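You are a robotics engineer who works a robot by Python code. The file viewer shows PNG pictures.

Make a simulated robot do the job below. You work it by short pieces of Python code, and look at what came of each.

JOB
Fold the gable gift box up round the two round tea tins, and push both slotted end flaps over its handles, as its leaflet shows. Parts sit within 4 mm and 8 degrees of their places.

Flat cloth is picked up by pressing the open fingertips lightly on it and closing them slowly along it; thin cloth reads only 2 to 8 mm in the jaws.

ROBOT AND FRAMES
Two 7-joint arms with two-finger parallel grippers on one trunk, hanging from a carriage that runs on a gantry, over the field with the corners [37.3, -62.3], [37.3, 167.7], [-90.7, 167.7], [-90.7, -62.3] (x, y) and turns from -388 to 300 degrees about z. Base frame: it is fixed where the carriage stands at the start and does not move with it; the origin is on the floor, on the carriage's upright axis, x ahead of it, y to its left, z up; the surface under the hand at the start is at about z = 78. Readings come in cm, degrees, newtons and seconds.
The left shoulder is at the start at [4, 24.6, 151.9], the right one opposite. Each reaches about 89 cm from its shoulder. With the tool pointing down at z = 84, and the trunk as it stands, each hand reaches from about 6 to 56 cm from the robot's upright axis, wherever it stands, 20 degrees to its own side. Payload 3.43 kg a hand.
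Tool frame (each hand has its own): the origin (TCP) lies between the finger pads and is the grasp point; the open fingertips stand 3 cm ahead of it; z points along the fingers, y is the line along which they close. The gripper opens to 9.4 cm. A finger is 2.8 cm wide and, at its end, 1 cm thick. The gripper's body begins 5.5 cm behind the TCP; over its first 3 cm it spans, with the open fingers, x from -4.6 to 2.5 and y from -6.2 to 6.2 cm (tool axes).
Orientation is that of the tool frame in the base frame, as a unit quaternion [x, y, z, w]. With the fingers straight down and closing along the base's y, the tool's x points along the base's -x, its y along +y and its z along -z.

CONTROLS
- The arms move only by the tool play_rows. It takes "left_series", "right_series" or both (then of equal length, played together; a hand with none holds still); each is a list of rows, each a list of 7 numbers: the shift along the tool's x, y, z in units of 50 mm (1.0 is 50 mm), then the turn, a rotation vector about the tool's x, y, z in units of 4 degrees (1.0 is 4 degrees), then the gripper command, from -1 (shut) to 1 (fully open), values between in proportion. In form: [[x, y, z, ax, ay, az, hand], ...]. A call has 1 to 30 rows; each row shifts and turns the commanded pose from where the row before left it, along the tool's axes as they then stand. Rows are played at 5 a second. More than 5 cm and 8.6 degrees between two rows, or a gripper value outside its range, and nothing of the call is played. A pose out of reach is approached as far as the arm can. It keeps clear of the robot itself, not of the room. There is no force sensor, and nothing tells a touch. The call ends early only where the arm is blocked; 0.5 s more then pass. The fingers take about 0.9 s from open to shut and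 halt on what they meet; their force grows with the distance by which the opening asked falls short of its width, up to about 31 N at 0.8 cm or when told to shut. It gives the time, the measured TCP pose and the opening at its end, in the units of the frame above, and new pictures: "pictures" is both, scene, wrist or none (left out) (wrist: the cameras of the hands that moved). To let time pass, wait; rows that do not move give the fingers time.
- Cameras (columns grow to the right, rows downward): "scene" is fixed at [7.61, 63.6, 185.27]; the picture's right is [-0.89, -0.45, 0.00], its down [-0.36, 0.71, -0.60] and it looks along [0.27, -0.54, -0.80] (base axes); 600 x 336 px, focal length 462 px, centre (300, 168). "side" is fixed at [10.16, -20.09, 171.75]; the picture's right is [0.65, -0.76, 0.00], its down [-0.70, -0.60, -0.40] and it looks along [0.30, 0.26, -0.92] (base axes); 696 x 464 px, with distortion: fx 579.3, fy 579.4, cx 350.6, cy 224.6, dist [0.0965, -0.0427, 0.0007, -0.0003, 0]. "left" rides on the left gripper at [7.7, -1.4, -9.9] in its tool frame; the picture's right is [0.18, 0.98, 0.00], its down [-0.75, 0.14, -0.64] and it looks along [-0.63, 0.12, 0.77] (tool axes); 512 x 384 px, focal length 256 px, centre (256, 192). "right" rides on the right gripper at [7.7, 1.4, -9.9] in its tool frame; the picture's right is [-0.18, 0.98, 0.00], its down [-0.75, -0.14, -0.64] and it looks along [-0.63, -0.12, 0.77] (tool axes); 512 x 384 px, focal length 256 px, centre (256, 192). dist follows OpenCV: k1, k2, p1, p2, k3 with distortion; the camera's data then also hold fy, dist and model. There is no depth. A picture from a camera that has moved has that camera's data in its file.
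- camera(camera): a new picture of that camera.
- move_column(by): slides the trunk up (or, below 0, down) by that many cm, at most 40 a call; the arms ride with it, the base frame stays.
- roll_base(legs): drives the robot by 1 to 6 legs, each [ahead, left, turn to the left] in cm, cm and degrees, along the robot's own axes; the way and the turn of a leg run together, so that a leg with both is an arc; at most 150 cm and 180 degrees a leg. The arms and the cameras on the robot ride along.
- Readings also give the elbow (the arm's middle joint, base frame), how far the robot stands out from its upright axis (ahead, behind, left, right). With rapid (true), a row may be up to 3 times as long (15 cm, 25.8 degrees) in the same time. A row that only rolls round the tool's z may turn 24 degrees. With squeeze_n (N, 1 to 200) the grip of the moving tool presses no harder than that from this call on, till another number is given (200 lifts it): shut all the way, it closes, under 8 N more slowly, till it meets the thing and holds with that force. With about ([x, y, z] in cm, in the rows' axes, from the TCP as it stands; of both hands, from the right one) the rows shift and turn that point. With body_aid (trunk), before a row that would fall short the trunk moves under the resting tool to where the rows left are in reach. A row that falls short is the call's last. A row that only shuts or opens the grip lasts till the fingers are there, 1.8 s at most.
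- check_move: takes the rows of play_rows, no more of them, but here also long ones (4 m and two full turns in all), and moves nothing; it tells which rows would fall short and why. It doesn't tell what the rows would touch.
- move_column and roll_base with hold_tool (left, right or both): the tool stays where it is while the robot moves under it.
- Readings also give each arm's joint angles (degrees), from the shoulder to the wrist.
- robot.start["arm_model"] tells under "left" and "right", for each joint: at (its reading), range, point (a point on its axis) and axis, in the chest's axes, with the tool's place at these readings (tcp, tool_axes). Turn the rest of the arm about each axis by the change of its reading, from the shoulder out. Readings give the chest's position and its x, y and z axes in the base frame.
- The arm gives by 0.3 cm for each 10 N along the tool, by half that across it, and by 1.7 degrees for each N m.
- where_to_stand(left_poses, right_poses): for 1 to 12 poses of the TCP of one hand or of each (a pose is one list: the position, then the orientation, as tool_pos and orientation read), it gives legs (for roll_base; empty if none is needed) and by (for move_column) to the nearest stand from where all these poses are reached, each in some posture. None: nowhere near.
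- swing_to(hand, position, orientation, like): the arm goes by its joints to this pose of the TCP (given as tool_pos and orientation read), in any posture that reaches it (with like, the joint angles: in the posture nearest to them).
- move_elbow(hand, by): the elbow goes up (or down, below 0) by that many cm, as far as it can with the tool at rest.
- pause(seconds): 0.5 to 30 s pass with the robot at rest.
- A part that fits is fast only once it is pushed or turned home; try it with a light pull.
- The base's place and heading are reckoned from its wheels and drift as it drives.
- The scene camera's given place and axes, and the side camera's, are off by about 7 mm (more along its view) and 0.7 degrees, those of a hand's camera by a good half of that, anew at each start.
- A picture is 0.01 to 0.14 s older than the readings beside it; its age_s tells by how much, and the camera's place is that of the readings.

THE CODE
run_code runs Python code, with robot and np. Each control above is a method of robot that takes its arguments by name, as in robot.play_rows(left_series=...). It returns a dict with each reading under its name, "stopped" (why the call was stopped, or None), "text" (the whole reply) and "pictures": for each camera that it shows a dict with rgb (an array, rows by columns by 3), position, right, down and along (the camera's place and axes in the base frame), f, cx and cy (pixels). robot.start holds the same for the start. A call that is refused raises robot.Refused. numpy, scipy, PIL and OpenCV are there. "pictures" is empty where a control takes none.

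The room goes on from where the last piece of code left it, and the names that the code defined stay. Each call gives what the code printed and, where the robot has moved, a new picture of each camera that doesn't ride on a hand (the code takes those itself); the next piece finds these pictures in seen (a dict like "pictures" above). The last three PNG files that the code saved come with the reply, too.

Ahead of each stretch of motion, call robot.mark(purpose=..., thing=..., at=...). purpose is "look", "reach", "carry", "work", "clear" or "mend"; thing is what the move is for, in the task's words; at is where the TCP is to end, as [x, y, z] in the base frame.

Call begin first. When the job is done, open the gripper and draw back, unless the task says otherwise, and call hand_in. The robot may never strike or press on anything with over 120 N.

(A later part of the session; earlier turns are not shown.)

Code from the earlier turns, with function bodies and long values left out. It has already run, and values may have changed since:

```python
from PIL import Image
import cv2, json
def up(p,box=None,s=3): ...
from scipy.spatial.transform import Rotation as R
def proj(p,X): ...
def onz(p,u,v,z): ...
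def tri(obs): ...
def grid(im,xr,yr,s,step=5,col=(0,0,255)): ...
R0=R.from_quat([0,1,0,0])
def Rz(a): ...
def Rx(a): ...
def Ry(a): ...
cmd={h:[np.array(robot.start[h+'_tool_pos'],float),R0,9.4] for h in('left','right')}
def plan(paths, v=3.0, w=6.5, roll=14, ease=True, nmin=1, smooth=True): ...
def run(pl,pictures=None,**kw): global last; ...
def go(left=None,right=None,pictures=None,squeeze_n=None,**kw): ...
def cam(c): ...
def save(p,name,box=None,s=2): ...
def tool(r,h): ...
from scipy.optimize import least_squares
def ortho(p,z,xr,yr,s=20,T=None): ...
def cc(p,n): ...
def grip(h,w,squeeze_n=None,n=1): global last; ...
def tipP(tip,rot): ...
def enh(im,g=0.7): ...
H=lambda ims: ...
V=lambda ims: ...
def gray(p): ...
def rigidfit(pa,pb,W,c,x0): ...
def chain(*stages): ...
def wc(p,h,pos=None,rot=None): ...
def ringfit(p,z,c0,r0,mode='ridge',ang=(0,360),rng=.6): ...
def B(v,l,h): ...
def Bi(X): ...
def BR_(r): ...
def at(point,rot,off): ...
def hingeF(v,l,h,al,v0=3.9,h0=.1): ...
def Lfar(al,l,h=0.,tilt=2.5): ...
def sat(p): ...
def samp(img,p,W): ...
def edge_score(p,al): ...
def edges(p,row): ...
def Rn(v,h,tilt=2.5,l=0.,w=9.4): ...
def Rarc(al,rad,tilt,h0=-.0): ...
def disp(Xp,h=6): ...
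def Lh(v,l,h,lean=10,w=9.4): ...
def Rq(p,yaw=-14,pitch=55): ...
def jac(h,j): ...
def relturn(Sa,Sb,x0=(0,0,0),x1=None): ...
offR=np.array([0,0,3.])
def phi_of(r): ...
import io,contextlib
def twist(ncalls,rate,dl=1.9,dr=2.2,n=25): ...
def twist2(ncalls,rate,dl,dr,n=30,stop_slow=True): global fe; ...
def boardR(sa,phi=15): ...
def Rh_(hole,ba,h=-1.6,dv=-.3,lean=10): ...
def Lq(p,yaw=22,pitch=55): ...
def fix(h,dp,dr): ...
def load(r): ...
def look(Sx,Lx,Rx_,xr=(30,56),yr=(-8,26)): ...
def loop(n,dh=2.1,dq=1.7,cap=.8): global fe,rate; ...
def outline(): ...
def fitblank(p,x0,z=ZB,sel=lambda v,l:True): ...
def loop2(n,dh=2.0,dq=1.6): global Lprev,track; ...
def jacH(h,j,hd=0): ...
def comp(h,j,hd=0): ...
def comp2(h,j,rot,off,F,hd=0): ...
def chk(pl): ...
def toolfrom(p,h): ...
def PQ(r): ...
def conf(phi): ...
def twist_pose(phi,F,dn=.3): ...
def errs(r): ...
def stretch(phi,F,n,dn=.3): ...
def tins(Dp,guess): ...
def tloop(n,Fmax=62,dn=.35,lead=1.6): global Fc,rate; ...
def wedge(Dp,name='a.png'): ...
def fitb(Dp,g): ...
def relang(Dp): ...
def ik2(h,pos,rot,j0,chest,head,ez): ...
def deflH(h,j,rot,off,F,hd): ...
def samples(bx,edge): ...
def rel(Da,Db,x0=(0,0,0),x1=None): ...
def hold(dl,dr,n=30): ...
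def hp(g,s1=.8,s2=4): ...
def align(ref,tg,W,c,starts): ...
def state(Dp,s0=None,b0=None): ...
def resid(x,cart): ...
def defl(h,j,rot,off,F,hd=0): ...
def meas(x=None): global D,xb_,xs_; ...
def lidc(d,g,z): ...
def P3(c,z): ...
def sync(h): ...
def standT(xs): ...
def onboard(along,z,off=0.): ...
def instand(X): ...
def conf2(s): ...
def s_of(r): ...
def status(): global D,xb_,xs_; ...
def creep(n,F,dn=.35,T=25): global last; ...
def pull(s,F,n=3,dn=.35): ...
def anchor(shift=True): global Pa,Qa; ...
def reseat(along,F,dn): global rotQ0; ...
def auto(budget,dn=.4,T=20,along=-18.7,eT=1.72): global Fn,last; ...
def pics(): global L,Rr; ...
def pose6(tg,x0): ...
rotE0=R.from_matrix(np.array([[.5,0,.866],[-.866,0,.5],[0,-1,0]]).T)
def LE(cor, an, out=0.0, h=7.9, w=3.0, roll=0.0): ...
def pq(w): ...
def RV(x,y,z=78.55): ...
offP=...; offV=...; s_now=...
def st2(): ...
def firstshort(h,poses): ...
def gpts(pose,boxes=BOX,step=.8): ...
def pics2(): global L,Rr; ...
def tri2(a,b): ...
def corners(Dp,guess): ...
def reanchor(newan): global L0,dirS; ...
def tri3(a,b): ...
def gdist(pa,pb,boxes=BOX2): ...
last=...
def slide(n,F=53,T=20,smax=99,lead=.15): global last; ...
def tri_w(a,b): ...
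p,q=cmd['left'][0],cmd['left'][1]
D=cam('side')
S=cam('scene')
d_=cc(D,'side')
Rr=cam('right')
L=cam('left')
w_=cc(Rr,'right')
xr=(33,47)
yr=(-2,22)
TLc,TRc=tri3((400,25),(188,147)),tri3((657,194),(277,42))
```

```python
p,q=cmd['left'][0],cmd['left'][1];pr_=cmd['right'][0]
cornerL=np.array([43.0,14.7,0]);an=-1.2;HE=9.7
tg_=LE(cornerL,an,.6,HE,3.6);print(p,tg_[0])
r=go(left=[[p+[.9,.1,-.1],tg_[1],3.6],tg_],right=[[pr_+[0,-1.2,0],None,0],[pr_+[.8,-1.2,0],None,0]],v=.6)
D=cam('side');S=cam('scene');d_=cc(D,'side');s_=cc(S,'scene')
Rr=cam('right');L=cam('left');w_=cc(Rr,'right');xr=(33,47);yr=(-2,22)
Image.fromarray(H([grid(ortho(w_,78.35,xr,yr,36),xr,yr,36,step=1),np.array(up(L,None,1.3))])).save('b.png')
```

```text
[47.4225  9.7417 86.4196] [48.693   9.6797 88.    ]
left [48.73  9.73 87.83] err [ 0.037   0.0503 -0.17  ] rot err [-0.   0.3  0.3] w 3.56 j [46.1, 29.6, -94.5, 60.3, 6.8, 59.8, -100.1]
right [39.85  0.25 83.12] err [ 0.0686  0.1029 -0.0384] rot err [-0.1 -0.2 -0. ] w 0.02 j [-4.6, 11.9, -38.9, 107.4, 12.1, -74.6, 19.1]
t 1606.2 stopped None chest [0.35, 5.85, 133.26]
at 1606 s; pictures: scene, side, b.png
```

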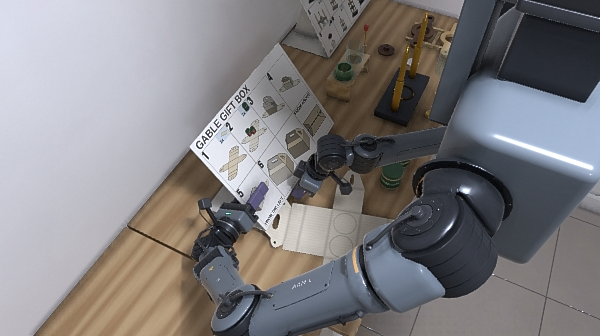

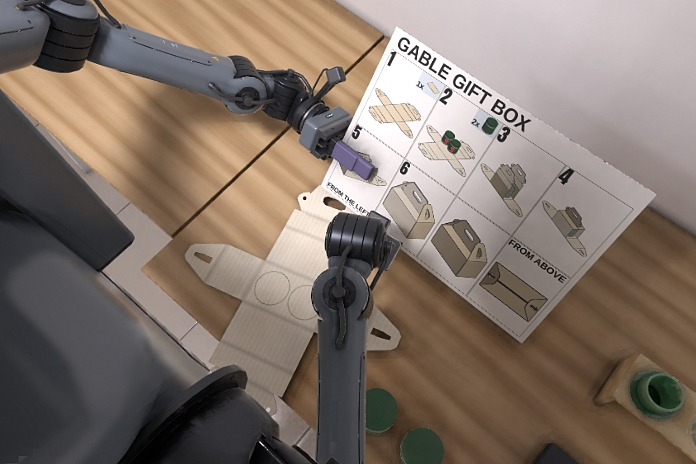

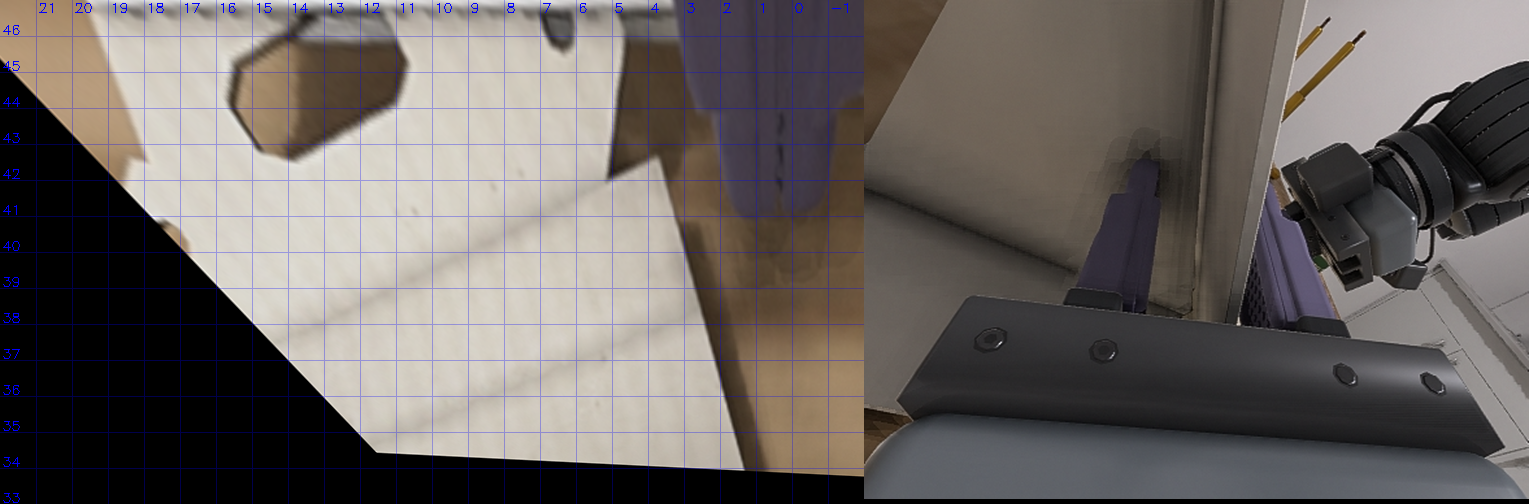

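```python
p,q=cmd['left'][0],cmd['left'][1]
r=go(left=[[p+[1.85,-.1,2.5],q,3.0],[p+[1.85,-.55,2.5],q,2.6]],v=1.)
r=grip('left',0)
p,q=cmd['left'][0],cmd['left'][1]
r=go(left=[[p+[-1.6,1.,-.3],Rz(2)*Rx(2.8)*q,0]],v=.6)
D=cam('side');S=cam('scene');d_=cc(D,'side');s_=cc(S,'scene')
Rr=cam('right');L=cam('left');w_=cc(Rr,'right')
save(D,'d.png',(260,100,420,260),5);save(Rr,'r.png',None,2)
```

```text
left [50.59  9.08 90.45] err [ 0.047  -0.0497 -0.05  ] rot err [ 0.   0.3 -0.1] w 3.11 j [49.0, 29.8, -94.1, 61.6, 5.4, 58.9, -98.3]
right [39.85  0.24 83.12] err [ 0.0686  0.0929 -0.0384] rot err [-0.1 -0.2 -0. ] w 0.02 j [-4.6, 11.9, -38.9, 107.4, 12.1, -74.6, 19.1]
t 1611.4 stopped None chest [0.35, 5.84, 133.26]
left [50.58  9.02 90.62] err [ 0.037  -0.1097  0.12  ] rot err [0.2 1.3 0. ] w 0.93 j [49.1, 30.1, -93.9, 62.3, 5.0, 58.3, -97.6]
right [39.85  0.24 83.11] err [ 0.0686  0.0929 -0.0484] rot err [-0.1 -0.2 -0. ] w 0.02 j [-4.6, 11.9, -38.9, 107.4, 12.1, -74.6, 19.1]
t 1612.0 stopped None chest [0.35, 5.85, 133.26]
left [49.36  9.95 90.74] err [ 0.417  -0.1797  0.54  ] rot err [-1.   1.  -0.6] w 0.89 j [49.0, 34.0, -94.9, 68.4, 5.3, 53.9, -98.2]
right [39.94  0.25 83.12] err [ 0.1586  0.1029 -0.0384] rot err [-0.1 -0.2 -0. ] w 0.02 j [-4.7, 11.8, -38.8, 107.3, 12.0, -74.7, 19.0]
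t 1613.5 stopped None chest [0.12, 5.81, 133.24]
at 1614 s; pictures: scene, side, d.png, r.png
```

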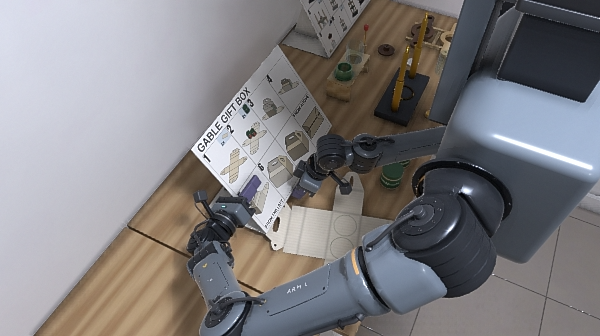

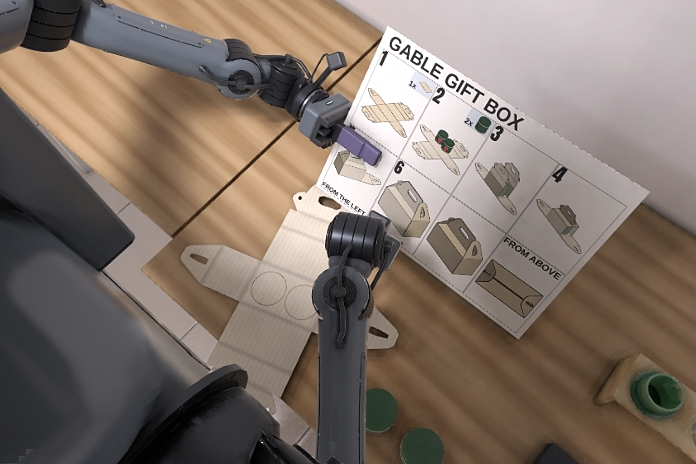

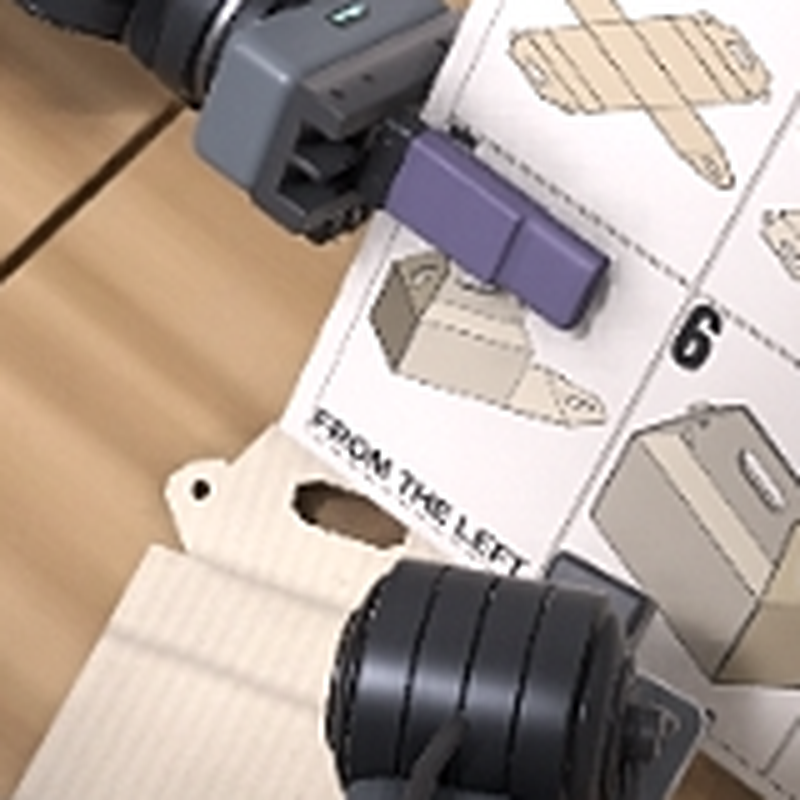

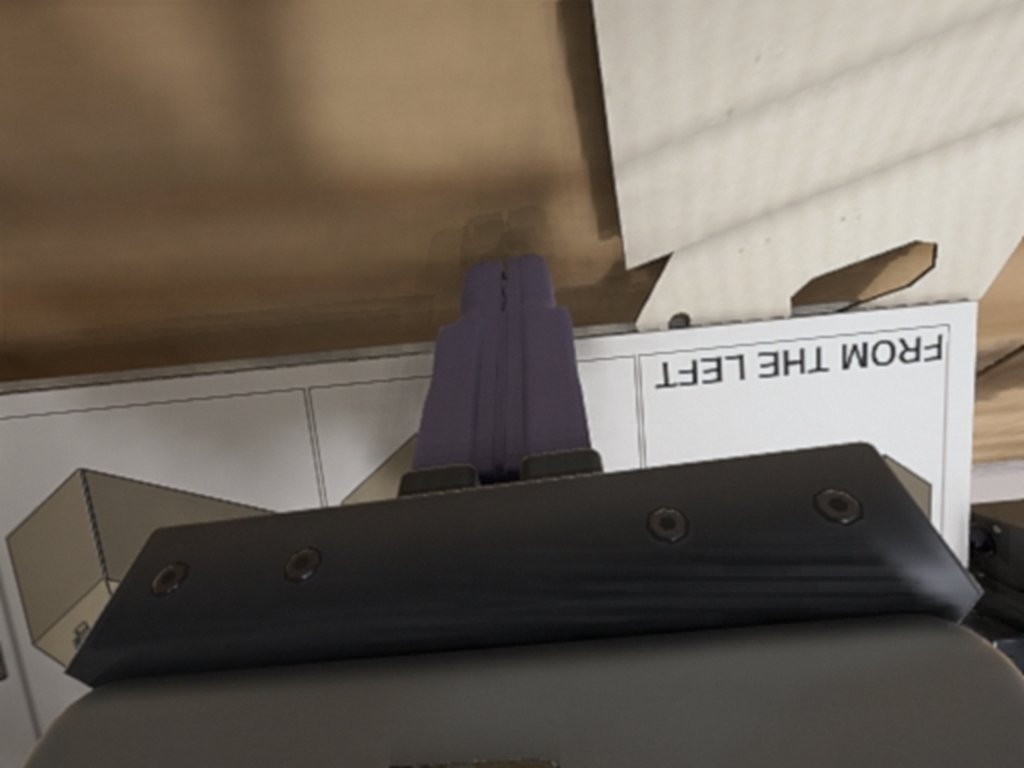

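```python
D=cam('side');S=cam('scene');d_=cc(D,'side');s_=cc(S,'scene');Rr=cam('right');w_=cc(Rr,'right');L=cam('left')
def zoomgrid(p,box,s,step=10):
    im=np.array(up(p,box,s))
    for x in range(-(-box[0]//step)*step,box[2],step): cv2.line(im,(int((x-box[0])*s),0),(int((x-box[0])*s),12),(255,0,0),1);cv2.putText(im,str(x),(int((x-box[0])*s)+2,22),0,.4,(255,0,0),1)
    for y in range(-(-box[1]//step)*step,box[3],step): cv2.line(im,(0,int((y-box[1])*s)),(12,int((y-box[1])*s)),(255,0,0),1);cv2.putText(im,str(y),(14,int((y-box[1])*s)+4),0,.4,(255,0,0),1)
    return im
Image.fromarray(zoomgrid(D,(260,170,360,260),10)).save('d.png');Image.fromarray(zoomgrid(S,(255,190,345,270),11)).save('s.png');save(L,'l.png',None,2)
```

```text
at 1617 s; pictures: d.png, s.png, l.png
```

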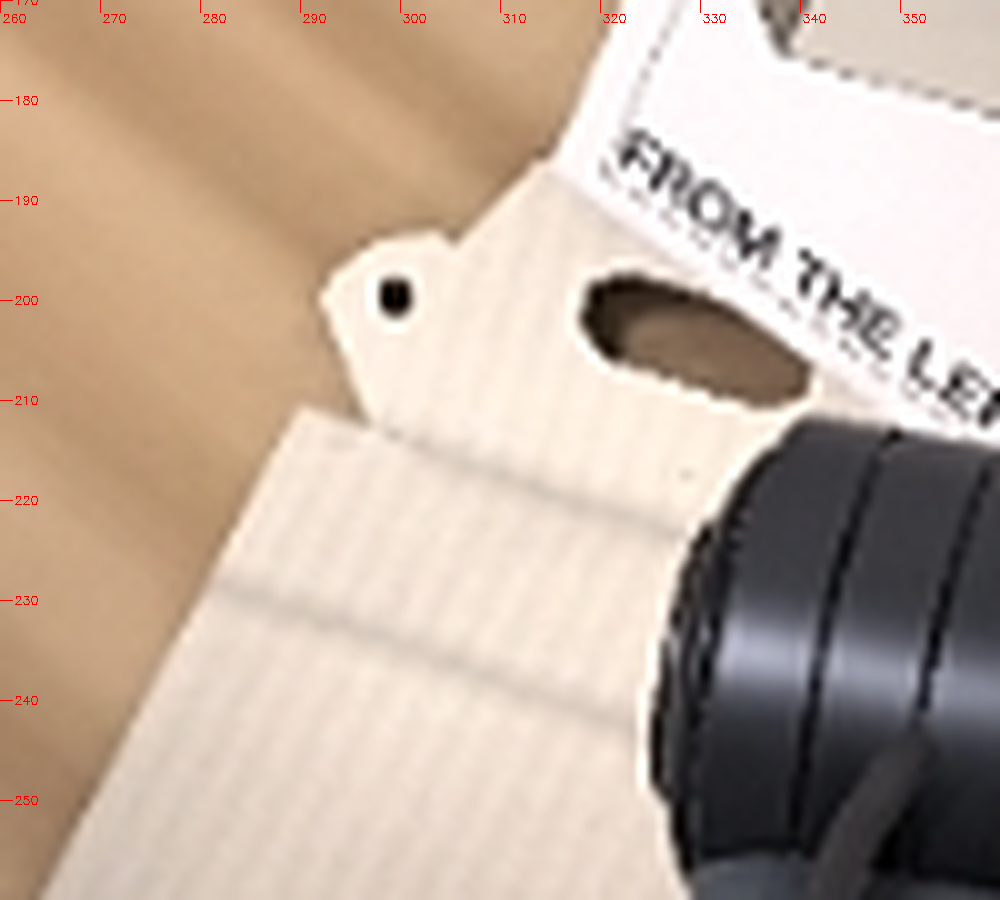

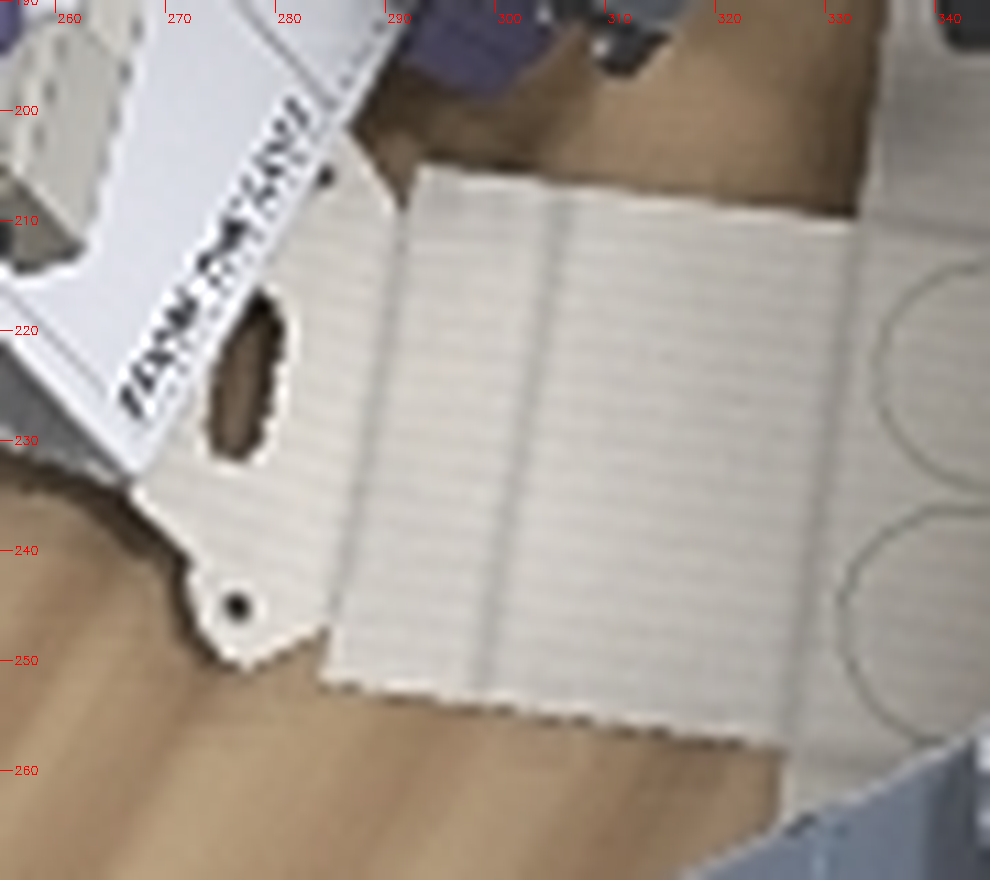

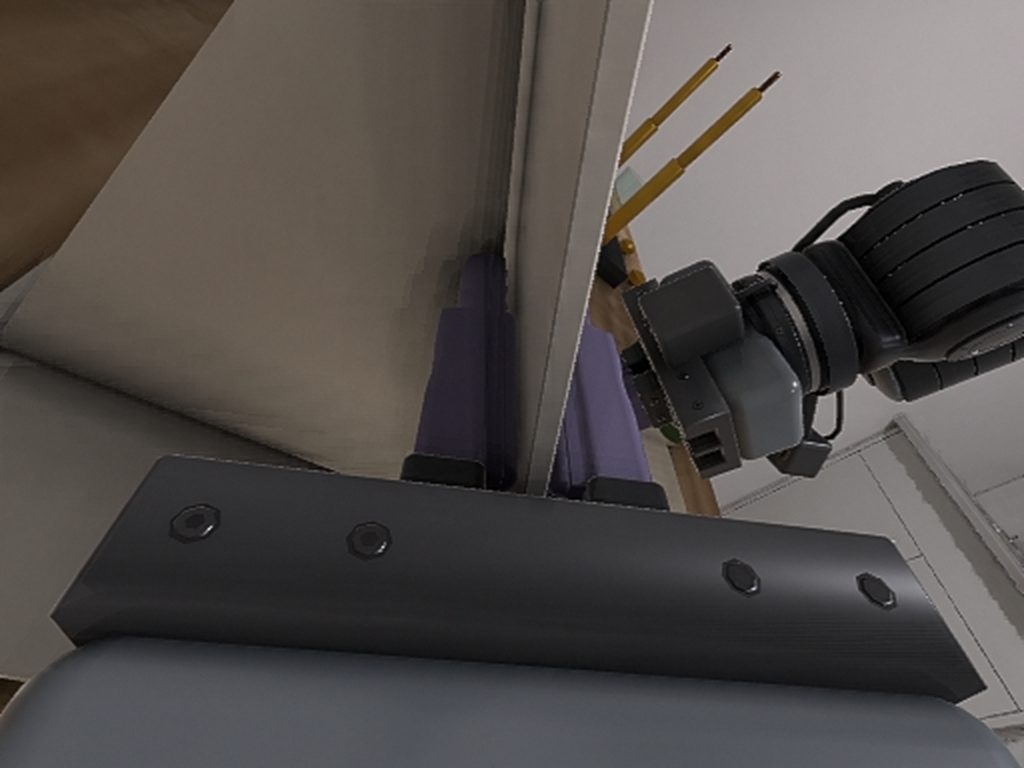

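```python
def T3(*o):
    x=tri(list(o));return np.array(x[0] if isinstance(x,tuple) else x).round(2)
F_={'small hole L':[(d_,299.5,199.7),(s_,276.5,245.1)],'roof corner L':[(d_,289.8,210.6),(s_,284,252)],'handle base L':[(d_,297,212.8),(s_,284.8,246.8)],
 'top-left':[(d_,313.7,186),(s_,266.6,234.3)],'stand BL':[(d_,315.2,186),(s_,267.2,233.3),(w_,488,151)],'roof crease L':[(d_,280.5,227.8),(s_,298.4,253.7)],
 'roof corner R':[(s_,293.2,205),(w_,313,135)],'handle base R':[(s_,291.6,209.5),(w_,335,127)],'ear/edge R':[(s_,286.8,201.5),(w_,318.5,165)],'roof crease R':[(s_,306,206.8),(w_,307,83)]}
for k,v in F_.items(): print(k,T3(*v))
print(tri3((387,25),(192,150)),tri3((649,192),(277,45)),tri2((518,338),(333,124)).round(1))
```

```text
small hole L [38.54 16.17 79.63]
roof corner L [36.22 16.5  78.41]
handle base L [36.69 15.17 78.58]
top-left [41.68 15.41 81.39]
stand BL [41.8  15.1  81.26]
roof crease L [32.66 15.37 78.65]
roof corner R [40.21  3.67 79.99]
handle base R [40.02  4.99 79.71]
ear/edge R [41.9   4.1  81.02]
roof crease R [36.8   2.66 79.91]
[ 59.8  15.7 105.1] [ 61.2 -26.9 104.3] [ 42.3 -26.6  81.9]
at 1617 s; pictures: none, as the robot has not moved
```

```python
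p,q=tool(last,'left');an=1.
# board as measured: lean 37 deg, nearly no roll
qn=Rz(an)*Rx(1.)*Ry(6.5)*rotE0
print(np.degrees((qn*q.inv()).as_rotvec()))
dirS=Rz(an-2).apply([0,1,0])
for be in(0,6,12,18):
    rot=Rz(15)*Ry(-be)*Rx(2)*R0;t_=np.array([40.1+1.3*np.sin(np.radians(be)),2.3,78.6])
    print(be,[round(float(gdist([at(t_+k*dirS,rot,offR),rot],[p,qn])),1) for k in(0,2,4,6,7,8,9,10,11,12)])
```

```text
[-0.8968  5.3899  0.9316]
0 [3.9, 3.1, 2.3, 1.7, 1.5, 1.1, 0.6, 0.3, 0.0, 0.0]
6 [4.9, 4.1, 3.3, 2.8, 2.5, 2.3, 1.9, 0.9, 0.4, 0.2]
12 [5.8, 5.0, 4.3, 3.8, 3.5, 3.3, 2.6, 1.9, 1.5, 1.3]
18 [6.8, 6.0, 5.3, 4.7, 4.5, 4.2, 3.6, 3.1, 2.7, 2.5]
at 1617 s; pictures: none, as the robot has not moved
```

```python
rotV=Rz(15)*Ry(-9)*Rx(3)*R0;V0=np.array([40.3,2.4,78.7]);uS=Rz(83).apply([1,0,0]);L0=[p+[0,0,0],qn]
robot.mark(purpose='mend',thing='far handle wedged under the leaflet stand',at=[40.,10.,81.7])
r=go(left=[[p,qn,0],[p,qn,0]],right=[RV(40.1,1.0,78.8),RV(40.25,2.1,78.7)],v=.8)
AL=.2
def push(s,F,n=4,aL=None,dz=0.):
    aL=AL
    dl=defl('left',last['left_joint angles'],L0[1],offP,F*uS);dr=defl('right',last['right_joint angles'],rotV,offV,-F*uS)
    a=[L0[0]-aL*s*dirS+[0,0,dz]-dl[0],R.from_rotvec(-np.radians(dl[2]))*L0[1],0]
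    b=[at(V0+(1-aL)*s*dirS,rotV,offR)-dr[0],R.from_rotvec(-np.radians(dr[2]))*rotV,0]
    pl=plan({'left':[a],'right':[b]},v=.25,nmin=n,ease=False)
    with contextlib.redirect_stdout(io.StringIO()) as o: r=run(pl)
    if r['stopped']: print(r['stopped']);sync('left');sync('right')
    return r
r=push(.3,42);st2()
if not r['stopped']: r=push(s_now(last)+.1,48);st2()
Ra=cam('right')
if not r['stopped']: slide(2,F=51,T=15,lead=.12)
Rr=cam('right');Image.fromarray(H([np.array(up(Ra,None,1.4)),np.array(up(Rr,None,1.4))])).save('b.png');D=cam('side');save(D,'d.png',(260,100,420,260),5)
```

```text
left [49.49  9.92 90.48] err [ 0.13 -0.03 -0.26] rot err [ 0.9  0.4 -0.2] w 0.73 j [48.3, 34.0, -93.2, 68.4, 3.4, 53.6, -93.9]
right [39.84  1.93 81.63] err [ 0.0021  0.103  -0.029 ] rot err [ 0.  -0.3 -0.1] w 0.02 j [-2.4, 0.5, -29.9, 99.1, 2.9, -87.1, 11.5]
t 1618.5 stopped None chest [0.08, 5.85, 133.2]
t 1620 s 1.28 eL [0.32 0.74 0.14] eR [ 0.08 -0.46 -0.23] tip [40.5   3.17 78.63] L [49.35, 9.44, 91.12] w 0.71
t 1622 s 1.94 eL [0.52 1.01 0.27] eR [ 0.12 -0.89 -0.25] tip [40.55  3.73 78.64] L [49.52, 9.34, 91.28] w 0.72
t 1638 s 3.01 eL [0.53 0.84 0.42] eR [-0.09 -0.81 -0.27] tip [40.34  4.41 78.64] L [49.52, 8.95, 91.44] w 1.03
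      gap 4.4
t 1654 s 3.75 eL [0.4  0.94 0.45] eR [ 0.05 -1.03 -0.33] tip [40.49  5.04 78.58] L [49.38, 8.85, 91.46] w 1.23
      gap 3.9
at 1654 s; pictures: scene, side, b.png, d.png
```

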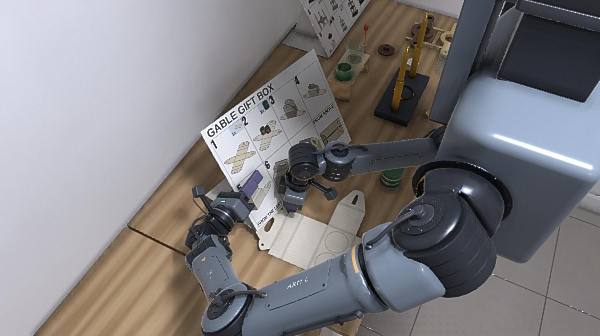

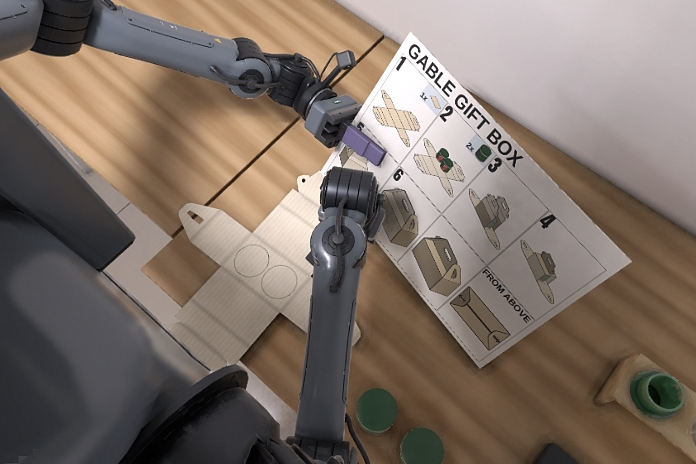

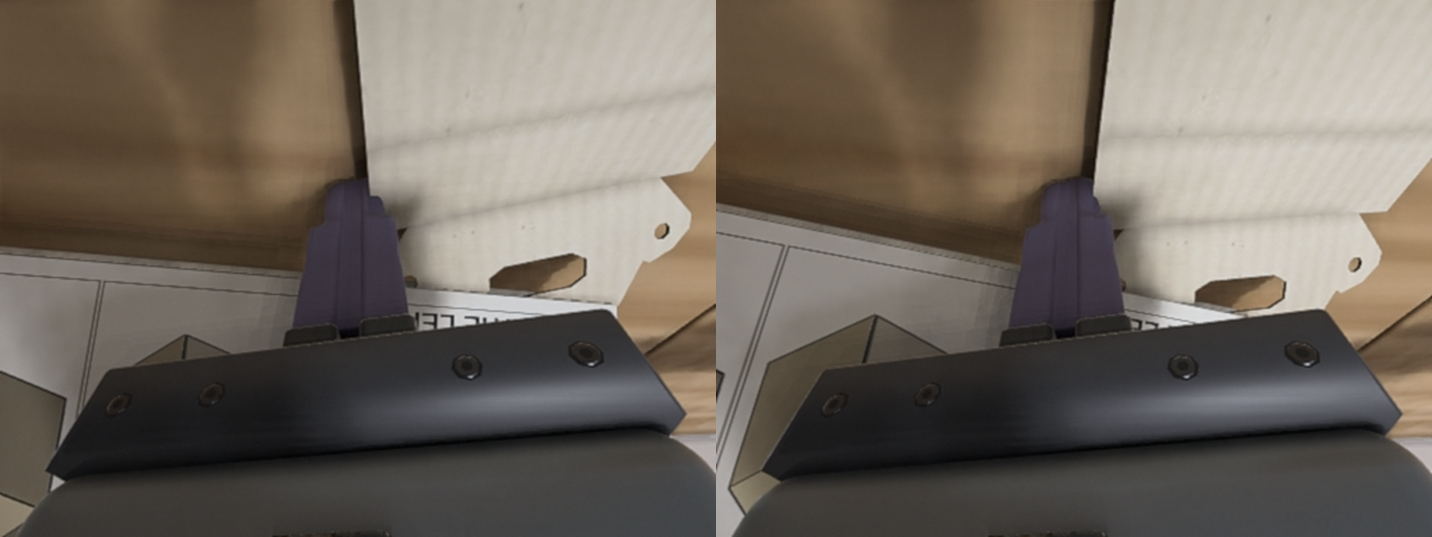

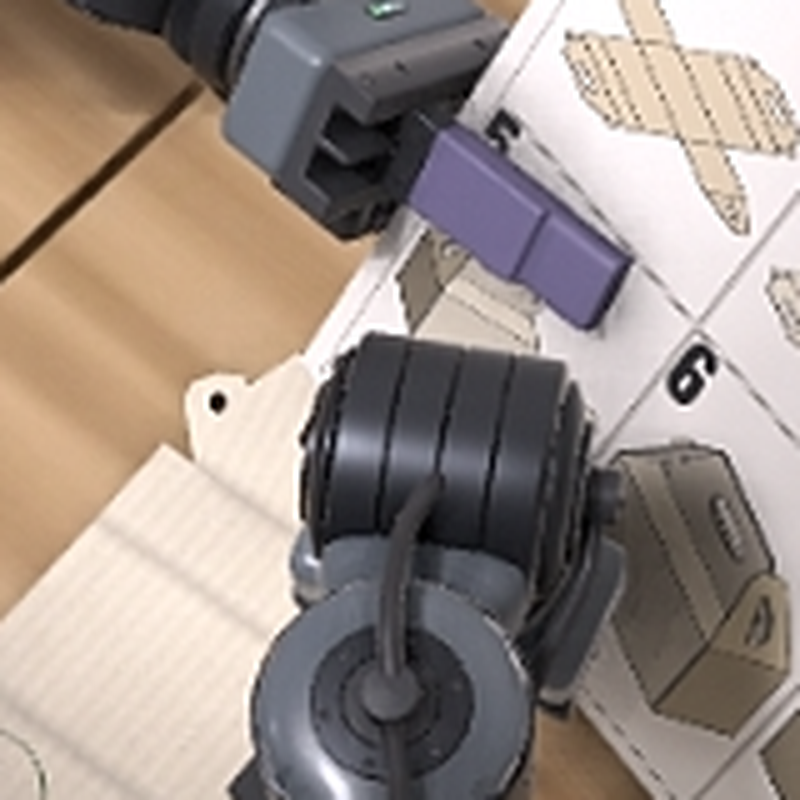

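```python
def reanchor(newan):
    global dirS,L0,V0
    s=s_now(last);cl=L0[0]-AL*s*dirS;cv=V0+(1-AL)*s*dirS;dirS=Rz(newan).apply([0,1,0]);L0=[cl+AL*s*dirS,L0[1]];V0=cv-(1-AL)*s*dirS
reanchor(-10)
def slide(n,F=51,T=20,smax=99,lead=.15,wT=1.15):
    global last,V0
    for i in range(n):
        dx=float(np.clip(1.2*(last['left_gripper_width']-wT),-.15,.4));V0=V0+np.array([dirS[1],-dirS[0],0])*dx
        r=push(s_now(last)+lead,F,n=2)
        if r['stopped']: return
        last=robot.pause(seconds=T);st2();e=errs(last);g=gdist(tool(last,'right'),tool(last,'left'))
        if last['stopped'] or e[0][1]-e[1][1]<1.0 or s_now(last)>smax or last['left_gripper_width']>1.9 or g<.6: print('end',last['stopped'],g);return
    print('gap %.1f'%g)
Ra=cam('right');slide(6,T=18,lead=.2)
Rr=cam('right');Image.fromarray(H([np.array(up(Ra,None,1.4)),np.array(up(Rr,None,1.4))])).save('b.png');S=cam('scene');D=cam('side')
Image.fromarray(H([np.array(up(S,(225,160,345,280),6)),np.array(up(D,(270,110,390,230),6))])).save('d.png')
```

```text
t 1676 s 3.90 eL [0.65 1.31 0.37] eR [ 0.09 -1.3  -0.39] tip [40.68  5.4  78.53] L [49.63, 9.05, 91.38] w 1.42
t 1695 s 4.28 eL [0.65 1.21 0.51] eR [ 0.01 -1.16 -0.43] tip [40.93  5.6  78.5 ] L [49.63, 8.92, 91.52] w 1.61
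t 1714 s 4.45 eL [0.9  1.31 0.4 ] eR [-0.23 -1.16 -0.46] tip [41.14  5.82 78.46] L [49.87, 8.95, 91.42] w 1.83
t 1732 s 4.63 eL [1.01 1.27 0.61] eR [-0.37 -1.15 -0.27] tip [41.4   5.88 78.65] L [49.97, 8.87, 91.63] w 1.86
t 1751 s 4.63 eL [1.2  1.46 0.48] eR [-0.59 -1.07 -0.37] tip [41.6   6.03 78.54] L [50.15, 9.02, 91.5] w 1.82
t 1770 s 4.69 eL [1.27 1.41 0.48] eR [-0.82 -1.   -0.4 ] tip [41.77  6.03 78.52] L [50.23, 8.97, 91.5] w 1.89
gap 3.2
at 1771 s; pictures: scene, side, b.png, d.png
```

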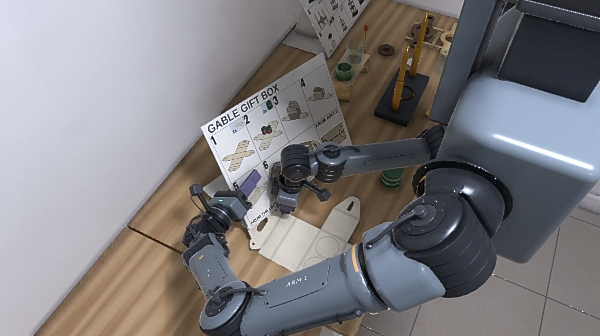

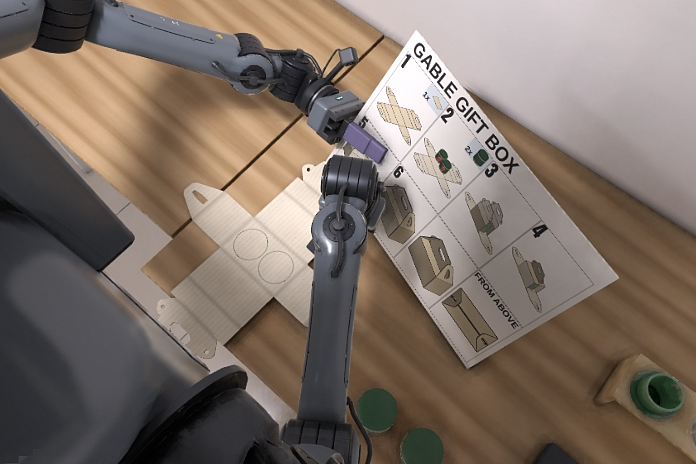

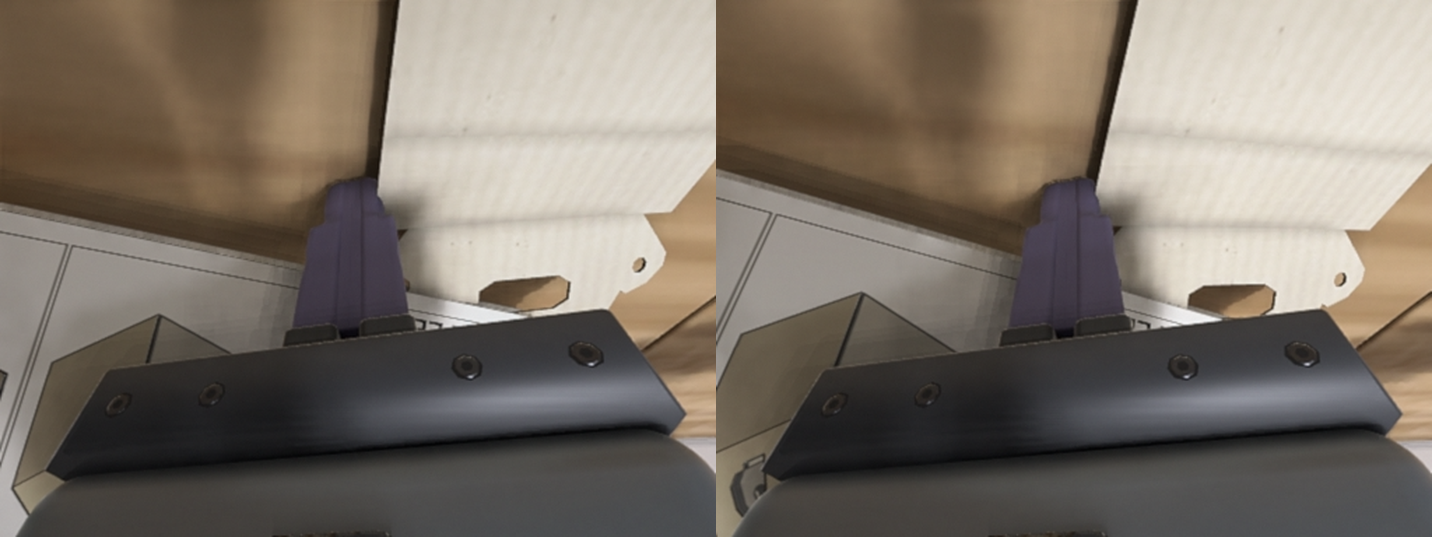

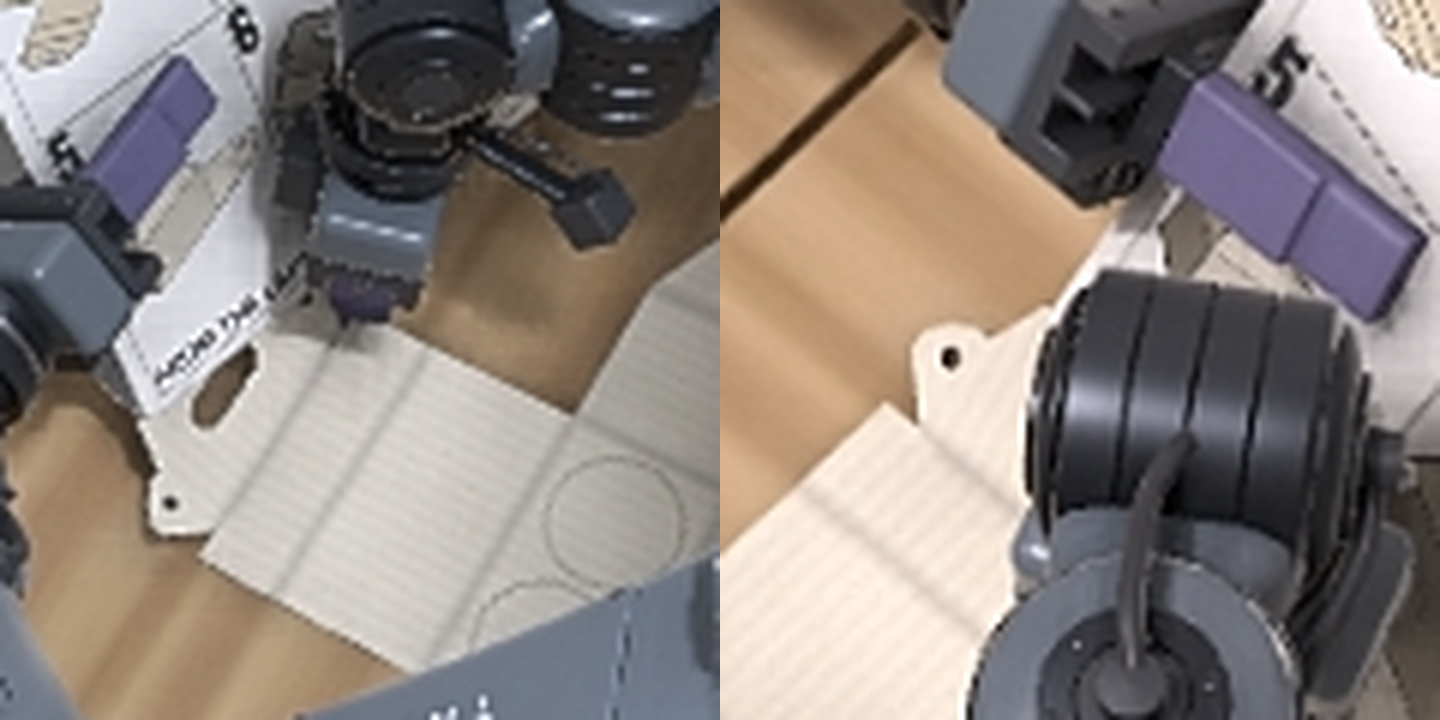

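```python
s=s_now(last);pr_,qr_=tool(last,'right');tipn=pr_+qr_.apply(offR)
pl_=[tool(last,'left')[0]+[-.4,.6,-.6],L0[1],0]
robot.mark(purpose='mend',thing='far handle wedged under the leaflet stand',at=[36.,11.,87.])
r=go(left=[pl_,pl_],right=[RV(*(tipn+[-.5,-1.2,.2])),RV(*(tipn+[-1.2,-4.6,.8]))],v=.7)
rH=Rz(18+90)*R0
pl=plan({'right':[[cmd['right'][0]+[-1.5,0,5],Rz(35)*Ry(-5)*R0,2],[[35.5,9.,88.],rH,8.]]},v=2.5)
print([round(float(gdist(w,cmd['left'])),1) for w in pl['right']])
if chk(pl): r=run(pl)
D=cam('side');S=cam('scene');d_=cc(D,'side');s_=cc(S,'scene');Rr=cam('right');w_=cc(Rr,'right')
Image.fromarray(zoomgrid(Rr,(0,0,512,300),2.6,20)).save('r.png');Image.fromarray(zoomgrid(S,(245,180,345,270),9)).save('s.png')
```

```text
left [49.8   9.64 90.83] err [-0.03  0.07 -0.07] rot err [-1.8 -0.5 -0.9] w 0.67 j [47.4, 32.2, -91.9, 65.4, 4.4, 57.0, -93.8]
right [40.24  1.18 82.28] err [ 0.0835  0.0189 -0.0033] rot err [-0.1  0.  -0.1] w 0.02 j [-2.4, 0.4, -28.7, 100.1, 2.6, -88.4, 10.8]
t 1773.3 stopped None chest [0.22, 5.82, 133.19]
[5.9, 6.8, 7.7, 8.0, 8.1, 8.2, 8.2, 7.7, 7.1, 6.7, 6.3, 6.2, 6.4, 5.3, 4.6, 4.4]
16 right hand would fall short: row 5, 6, 7, 8, 9, 10, 11, 12, 13, 14, 15, 16 (row 5: the arm would meet the robot's body; short by 0.4 cm and 6.0 degrees; another posture of the arm reaches the last pose; with body_aid the robot looks for a place from which the rows are in reach)
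at 1774 s; pictures: scene, side, r.png, s.png
```

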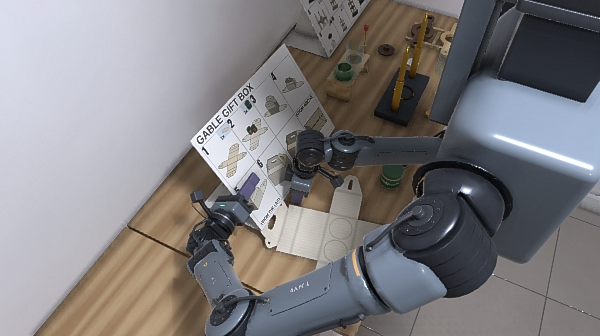

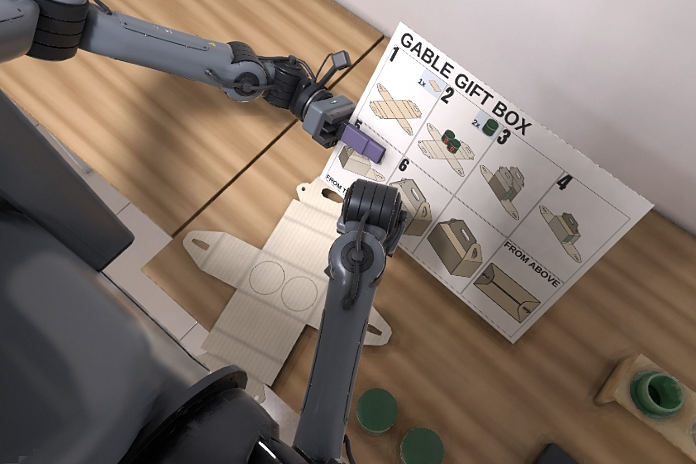

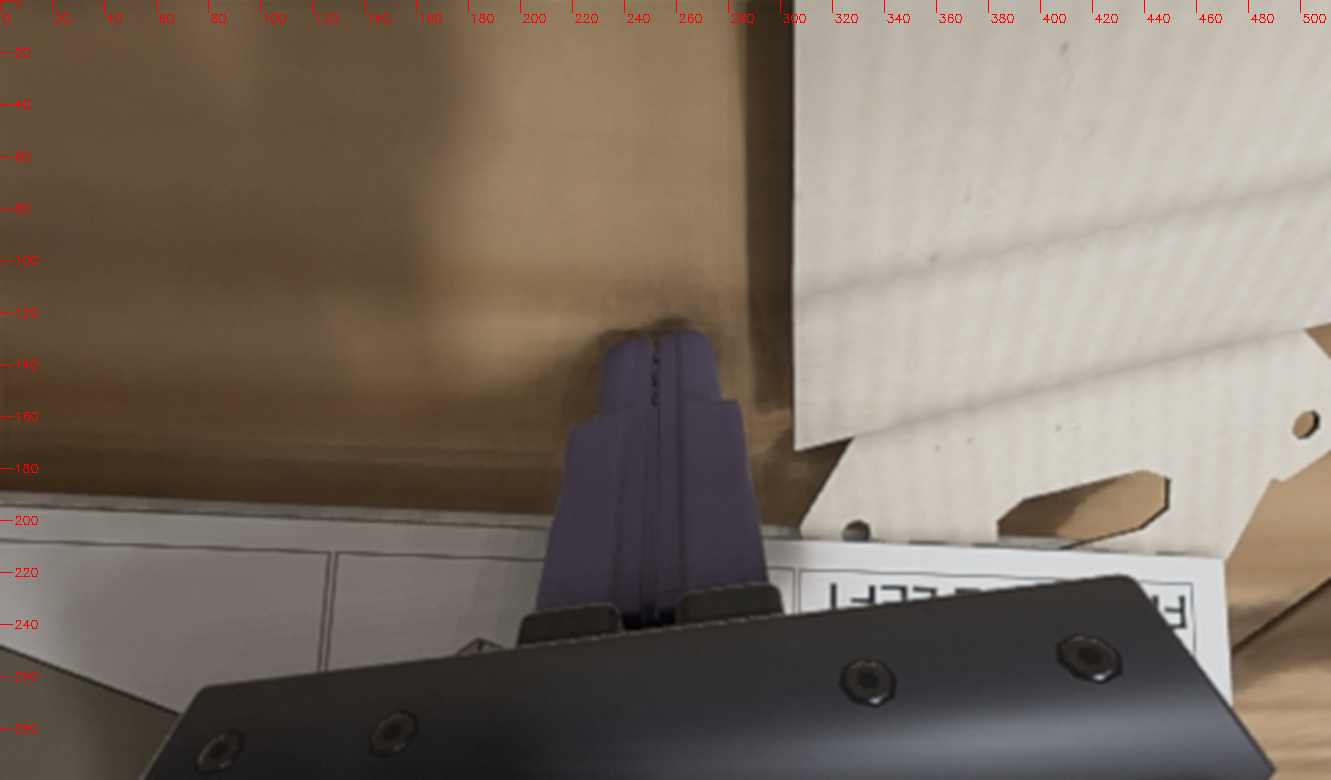

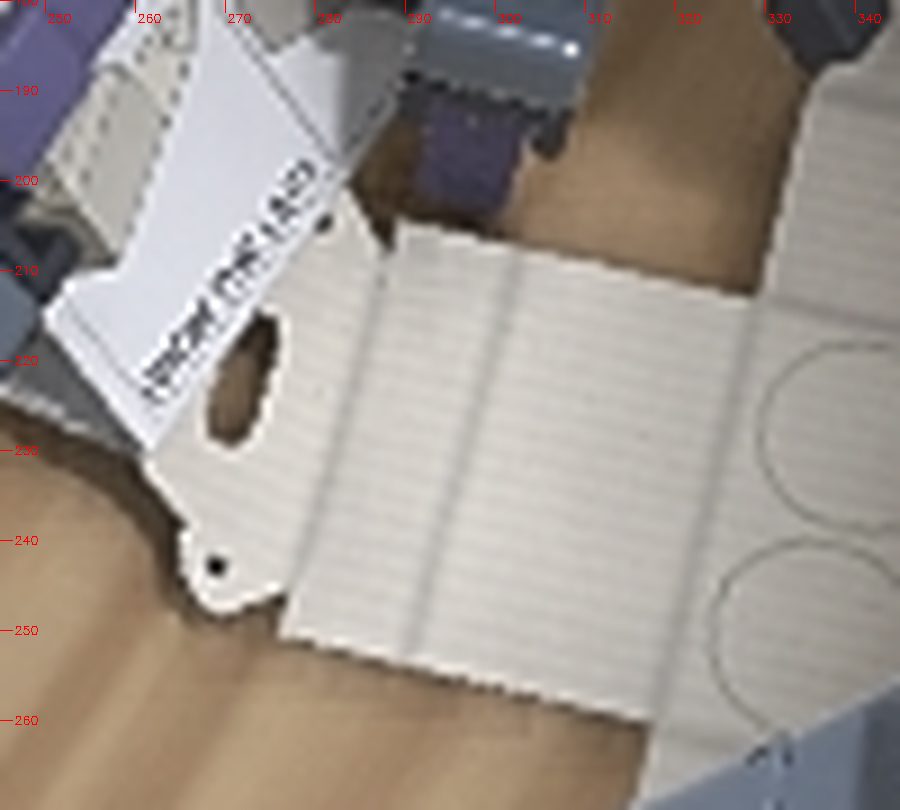

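```python
HP={'holeL_near':[(w_,449,184.5),(s_,272.3,228.6)],'holeL_far':[(w_,449,195),(s_,268.6,227.3)],'holeR_near':[(w_,393,192.5),(s_,276,216.5)],'smallL':[(w_,502,163),(s_,269,242.8)],'smallR':[(w_,329.5,204),(s_,280.8,204.5)],'BL':[(w_,471,215),(s_,261.3,230)],'roofR':[(w_,305.5,173),(s_,289.2,204.5)],'baseR':[(w_,328,168),(s_,287.8,209)]}
PT={k:T3(*v) for k,v in HP.items()};print(PT)
for yaw in(16-90,16+90):
    rH=Rz(yaw)*R0;sg=1 if yaw<0 else -1
    tgt=[at([41.,11.5,84.],rH,[0,sg*4.6,3]),rH,8.]
    pl=plan({'right':[[cmd['right'][0]+[-1.,0,3.5],Rz(15-sg*12)*Ry(-7)*R0,1.5],tgt]},v=2.5)
    print([round(float(gdist(w,cmd['left'])),1) for w in pl['right']]);chk(pl)
    chk({'right':pl['right']+[[tgt[0]+[0,k,-4.5],rH,8.] for k in(0,3,6,9)]})
```

```text
{'holeL_near': array([41.34, 13.14, 81.04]), 'holeL_far': array([42.16, 13.45, 81.33]), 'holeR_near': array([42.07,  9.67, 81.19]), 'smallL': array([40.37, 16.7 , 80.12]), 'smallR': array([42.79,  5.83, 81.34]), 'BL': array([43.23, 15.32, 82.09]), 'roofR': array([41.16,  4.18, 80.26]), 'baseR': array([40.88,  5.52, 80.1 ])}
[5.9, 6.5, 6.8, 6.5, 6.3, 6.1, 5.9, 5.6, 5.4, 5.2, 5.1, 4.9, 4.4, 3.6, 3.0, 2.8]
16 every row is in reach
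20 right hand would fall short: row 19, 20 (row 19: the arm would meet the robot's body; short by 2.4 cm and 0.0 degrees; the last pose is in reach with the trunk moved by -15.0 cm; with body_aid the robot looks for a place from which the rows are in reach)
[6.0, 6.9, 7.3, 7.5, 7.4, 7.4, 7.4, 6.8, 6.1, 5.7, 5.1, 5.0, 5.2, 3.8, 3.0, 2.8]
16 every row is in reach
20 right hand would fall short: row 19, 20 (row 19: the arm would meet the robot's body; short by 2.8 cm and 0.0 degrees; another posture of the arm reaches the last pose; with body_aid the robot looks for a place from which the rows are in reach)
at 1777 s; pictures: scene, side
```

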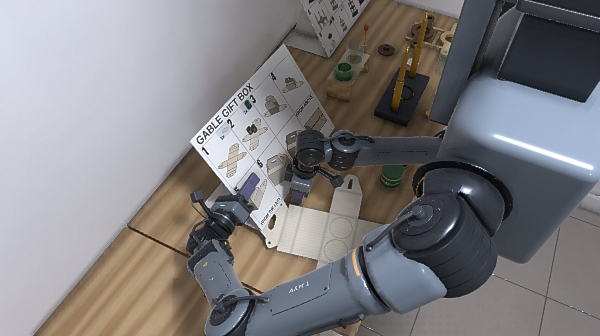

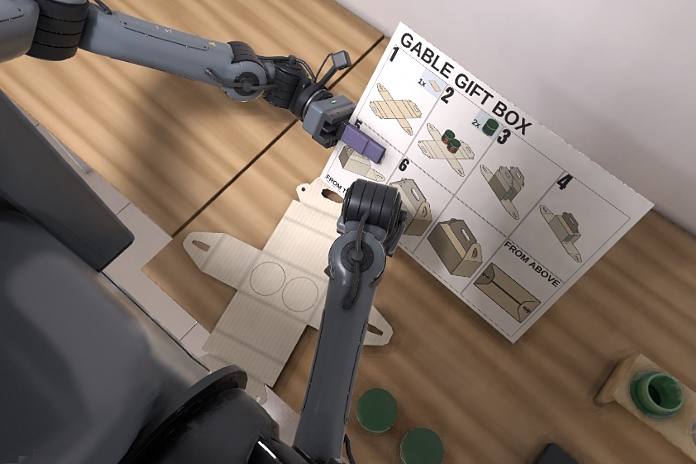

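```python
MP={'holeL_near':(17.75,2.17),'holeL_far':(18.55,2.17),'holeR_near':(17.35,-1.5),'smallL':(17.2,5.6),'smallR':(17.2,-5.6),'baseR':(14.75,-5.35),'BL':(20.35,3.85)}
def fithandle(HP,x0):
    def f(x):
        Rm=R.from_rotvec(x[3:]);o=[]
        for k,obs_ in HP.items():
            if k not in MP: continue
            X=x[:3]+Rm.apply([MP[k][0]-18.13,MP[k][1],0])
            for c,u,v in obs_: o+=list((proj(c,X)-[u,v])*(1 if c['rgb'].shape[1]==512 else 1.5))
        return np.array(o)
    s=least_squares(f,x0,loss='soft_l1');return s.x,np.abs(s.fun).max().round(1)
xh,e=fithandle(HP,np.r_[42,11,81,0,-.5,.2]);Rh=R.from_rotvec(xh[3:]);print(xh[:3],Rh.as_matrix().T.round(2),e)
def Hd(v,l,n=0): return xh[:3]+Rh.apply([v-18.13,l,n])
rH=Rz(6-90)*R0;WH=8.;offF=np.array([0,WH/2+.16+.5,3])
hc=Hd(18.08,.35);print(hc)
tgt=[at(hc+[-.1,0,1.9],rH,offF),rH,WH]
pl=plan({'right':[[cmd['right'][0]+[-1.,0,3.5],Rz(3)*Ry(-7)*R0,1.5],[tgt[0]+[-.7,-2,1.5],Rz(-65)*R0,6.5],tgt]},v=2.5)
print([round(float(gdist(w,cmd['left'])),1) for w in pl['right']])
if chk(pl): r=run(pl)
Rr=cam('right');w_=cc(Rr,'right');im=zoomgrid(Rr,(200,0,512,260),4,20)
for poly in(outline()[1][0],outline()[0][0][2:-2]):
    uv=np.array([proj(w_,Hd(*p_)) for p_ in poly]);cv2.polylines(im,[np.int32((uv-[200,0])*4)],False,(255,0,0),1)
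Image.fromarray(im).save('r.png')
```

```text
[42.3084 11.4321 81.2408] [[ 0.85  0.25  0.47]
 [-0.22  0.97 -0.11]
 [-0.48 -0.01  0.88]] 3.0
[42.188  11.7584 81.1775]
[5.9, 6.5, 6.8, 6.5, 6.2, 6.0, 5.7, 5.5, 5.4, 5.2, 4.7, 4.0, 3.4, 2.8, 2.1, 1.5, 1.3]
17 every row is in reach
left [49.8   9.64 90.82] err [-0.03  0.07 -0.08] rot err [-1.6 -0.3 -0.8] w 0.67 j [47.5, 32.3, -92.0, 65.5, 4.3, 56.9, -93.8]
right [37.48 11.31 85.96] err [ 0.0265  0.0387 -0.1175] rot err [ 0.3 -0.2  0. ] w 8.29 j [14.3, -3.9, -56.0, 89.2, 43.5, -104.1, 96.9]
t 1784.1 stopped None chest [0.23, 5.82, 133.19]
at 1784 s; pictures: scene, side, r.png
```

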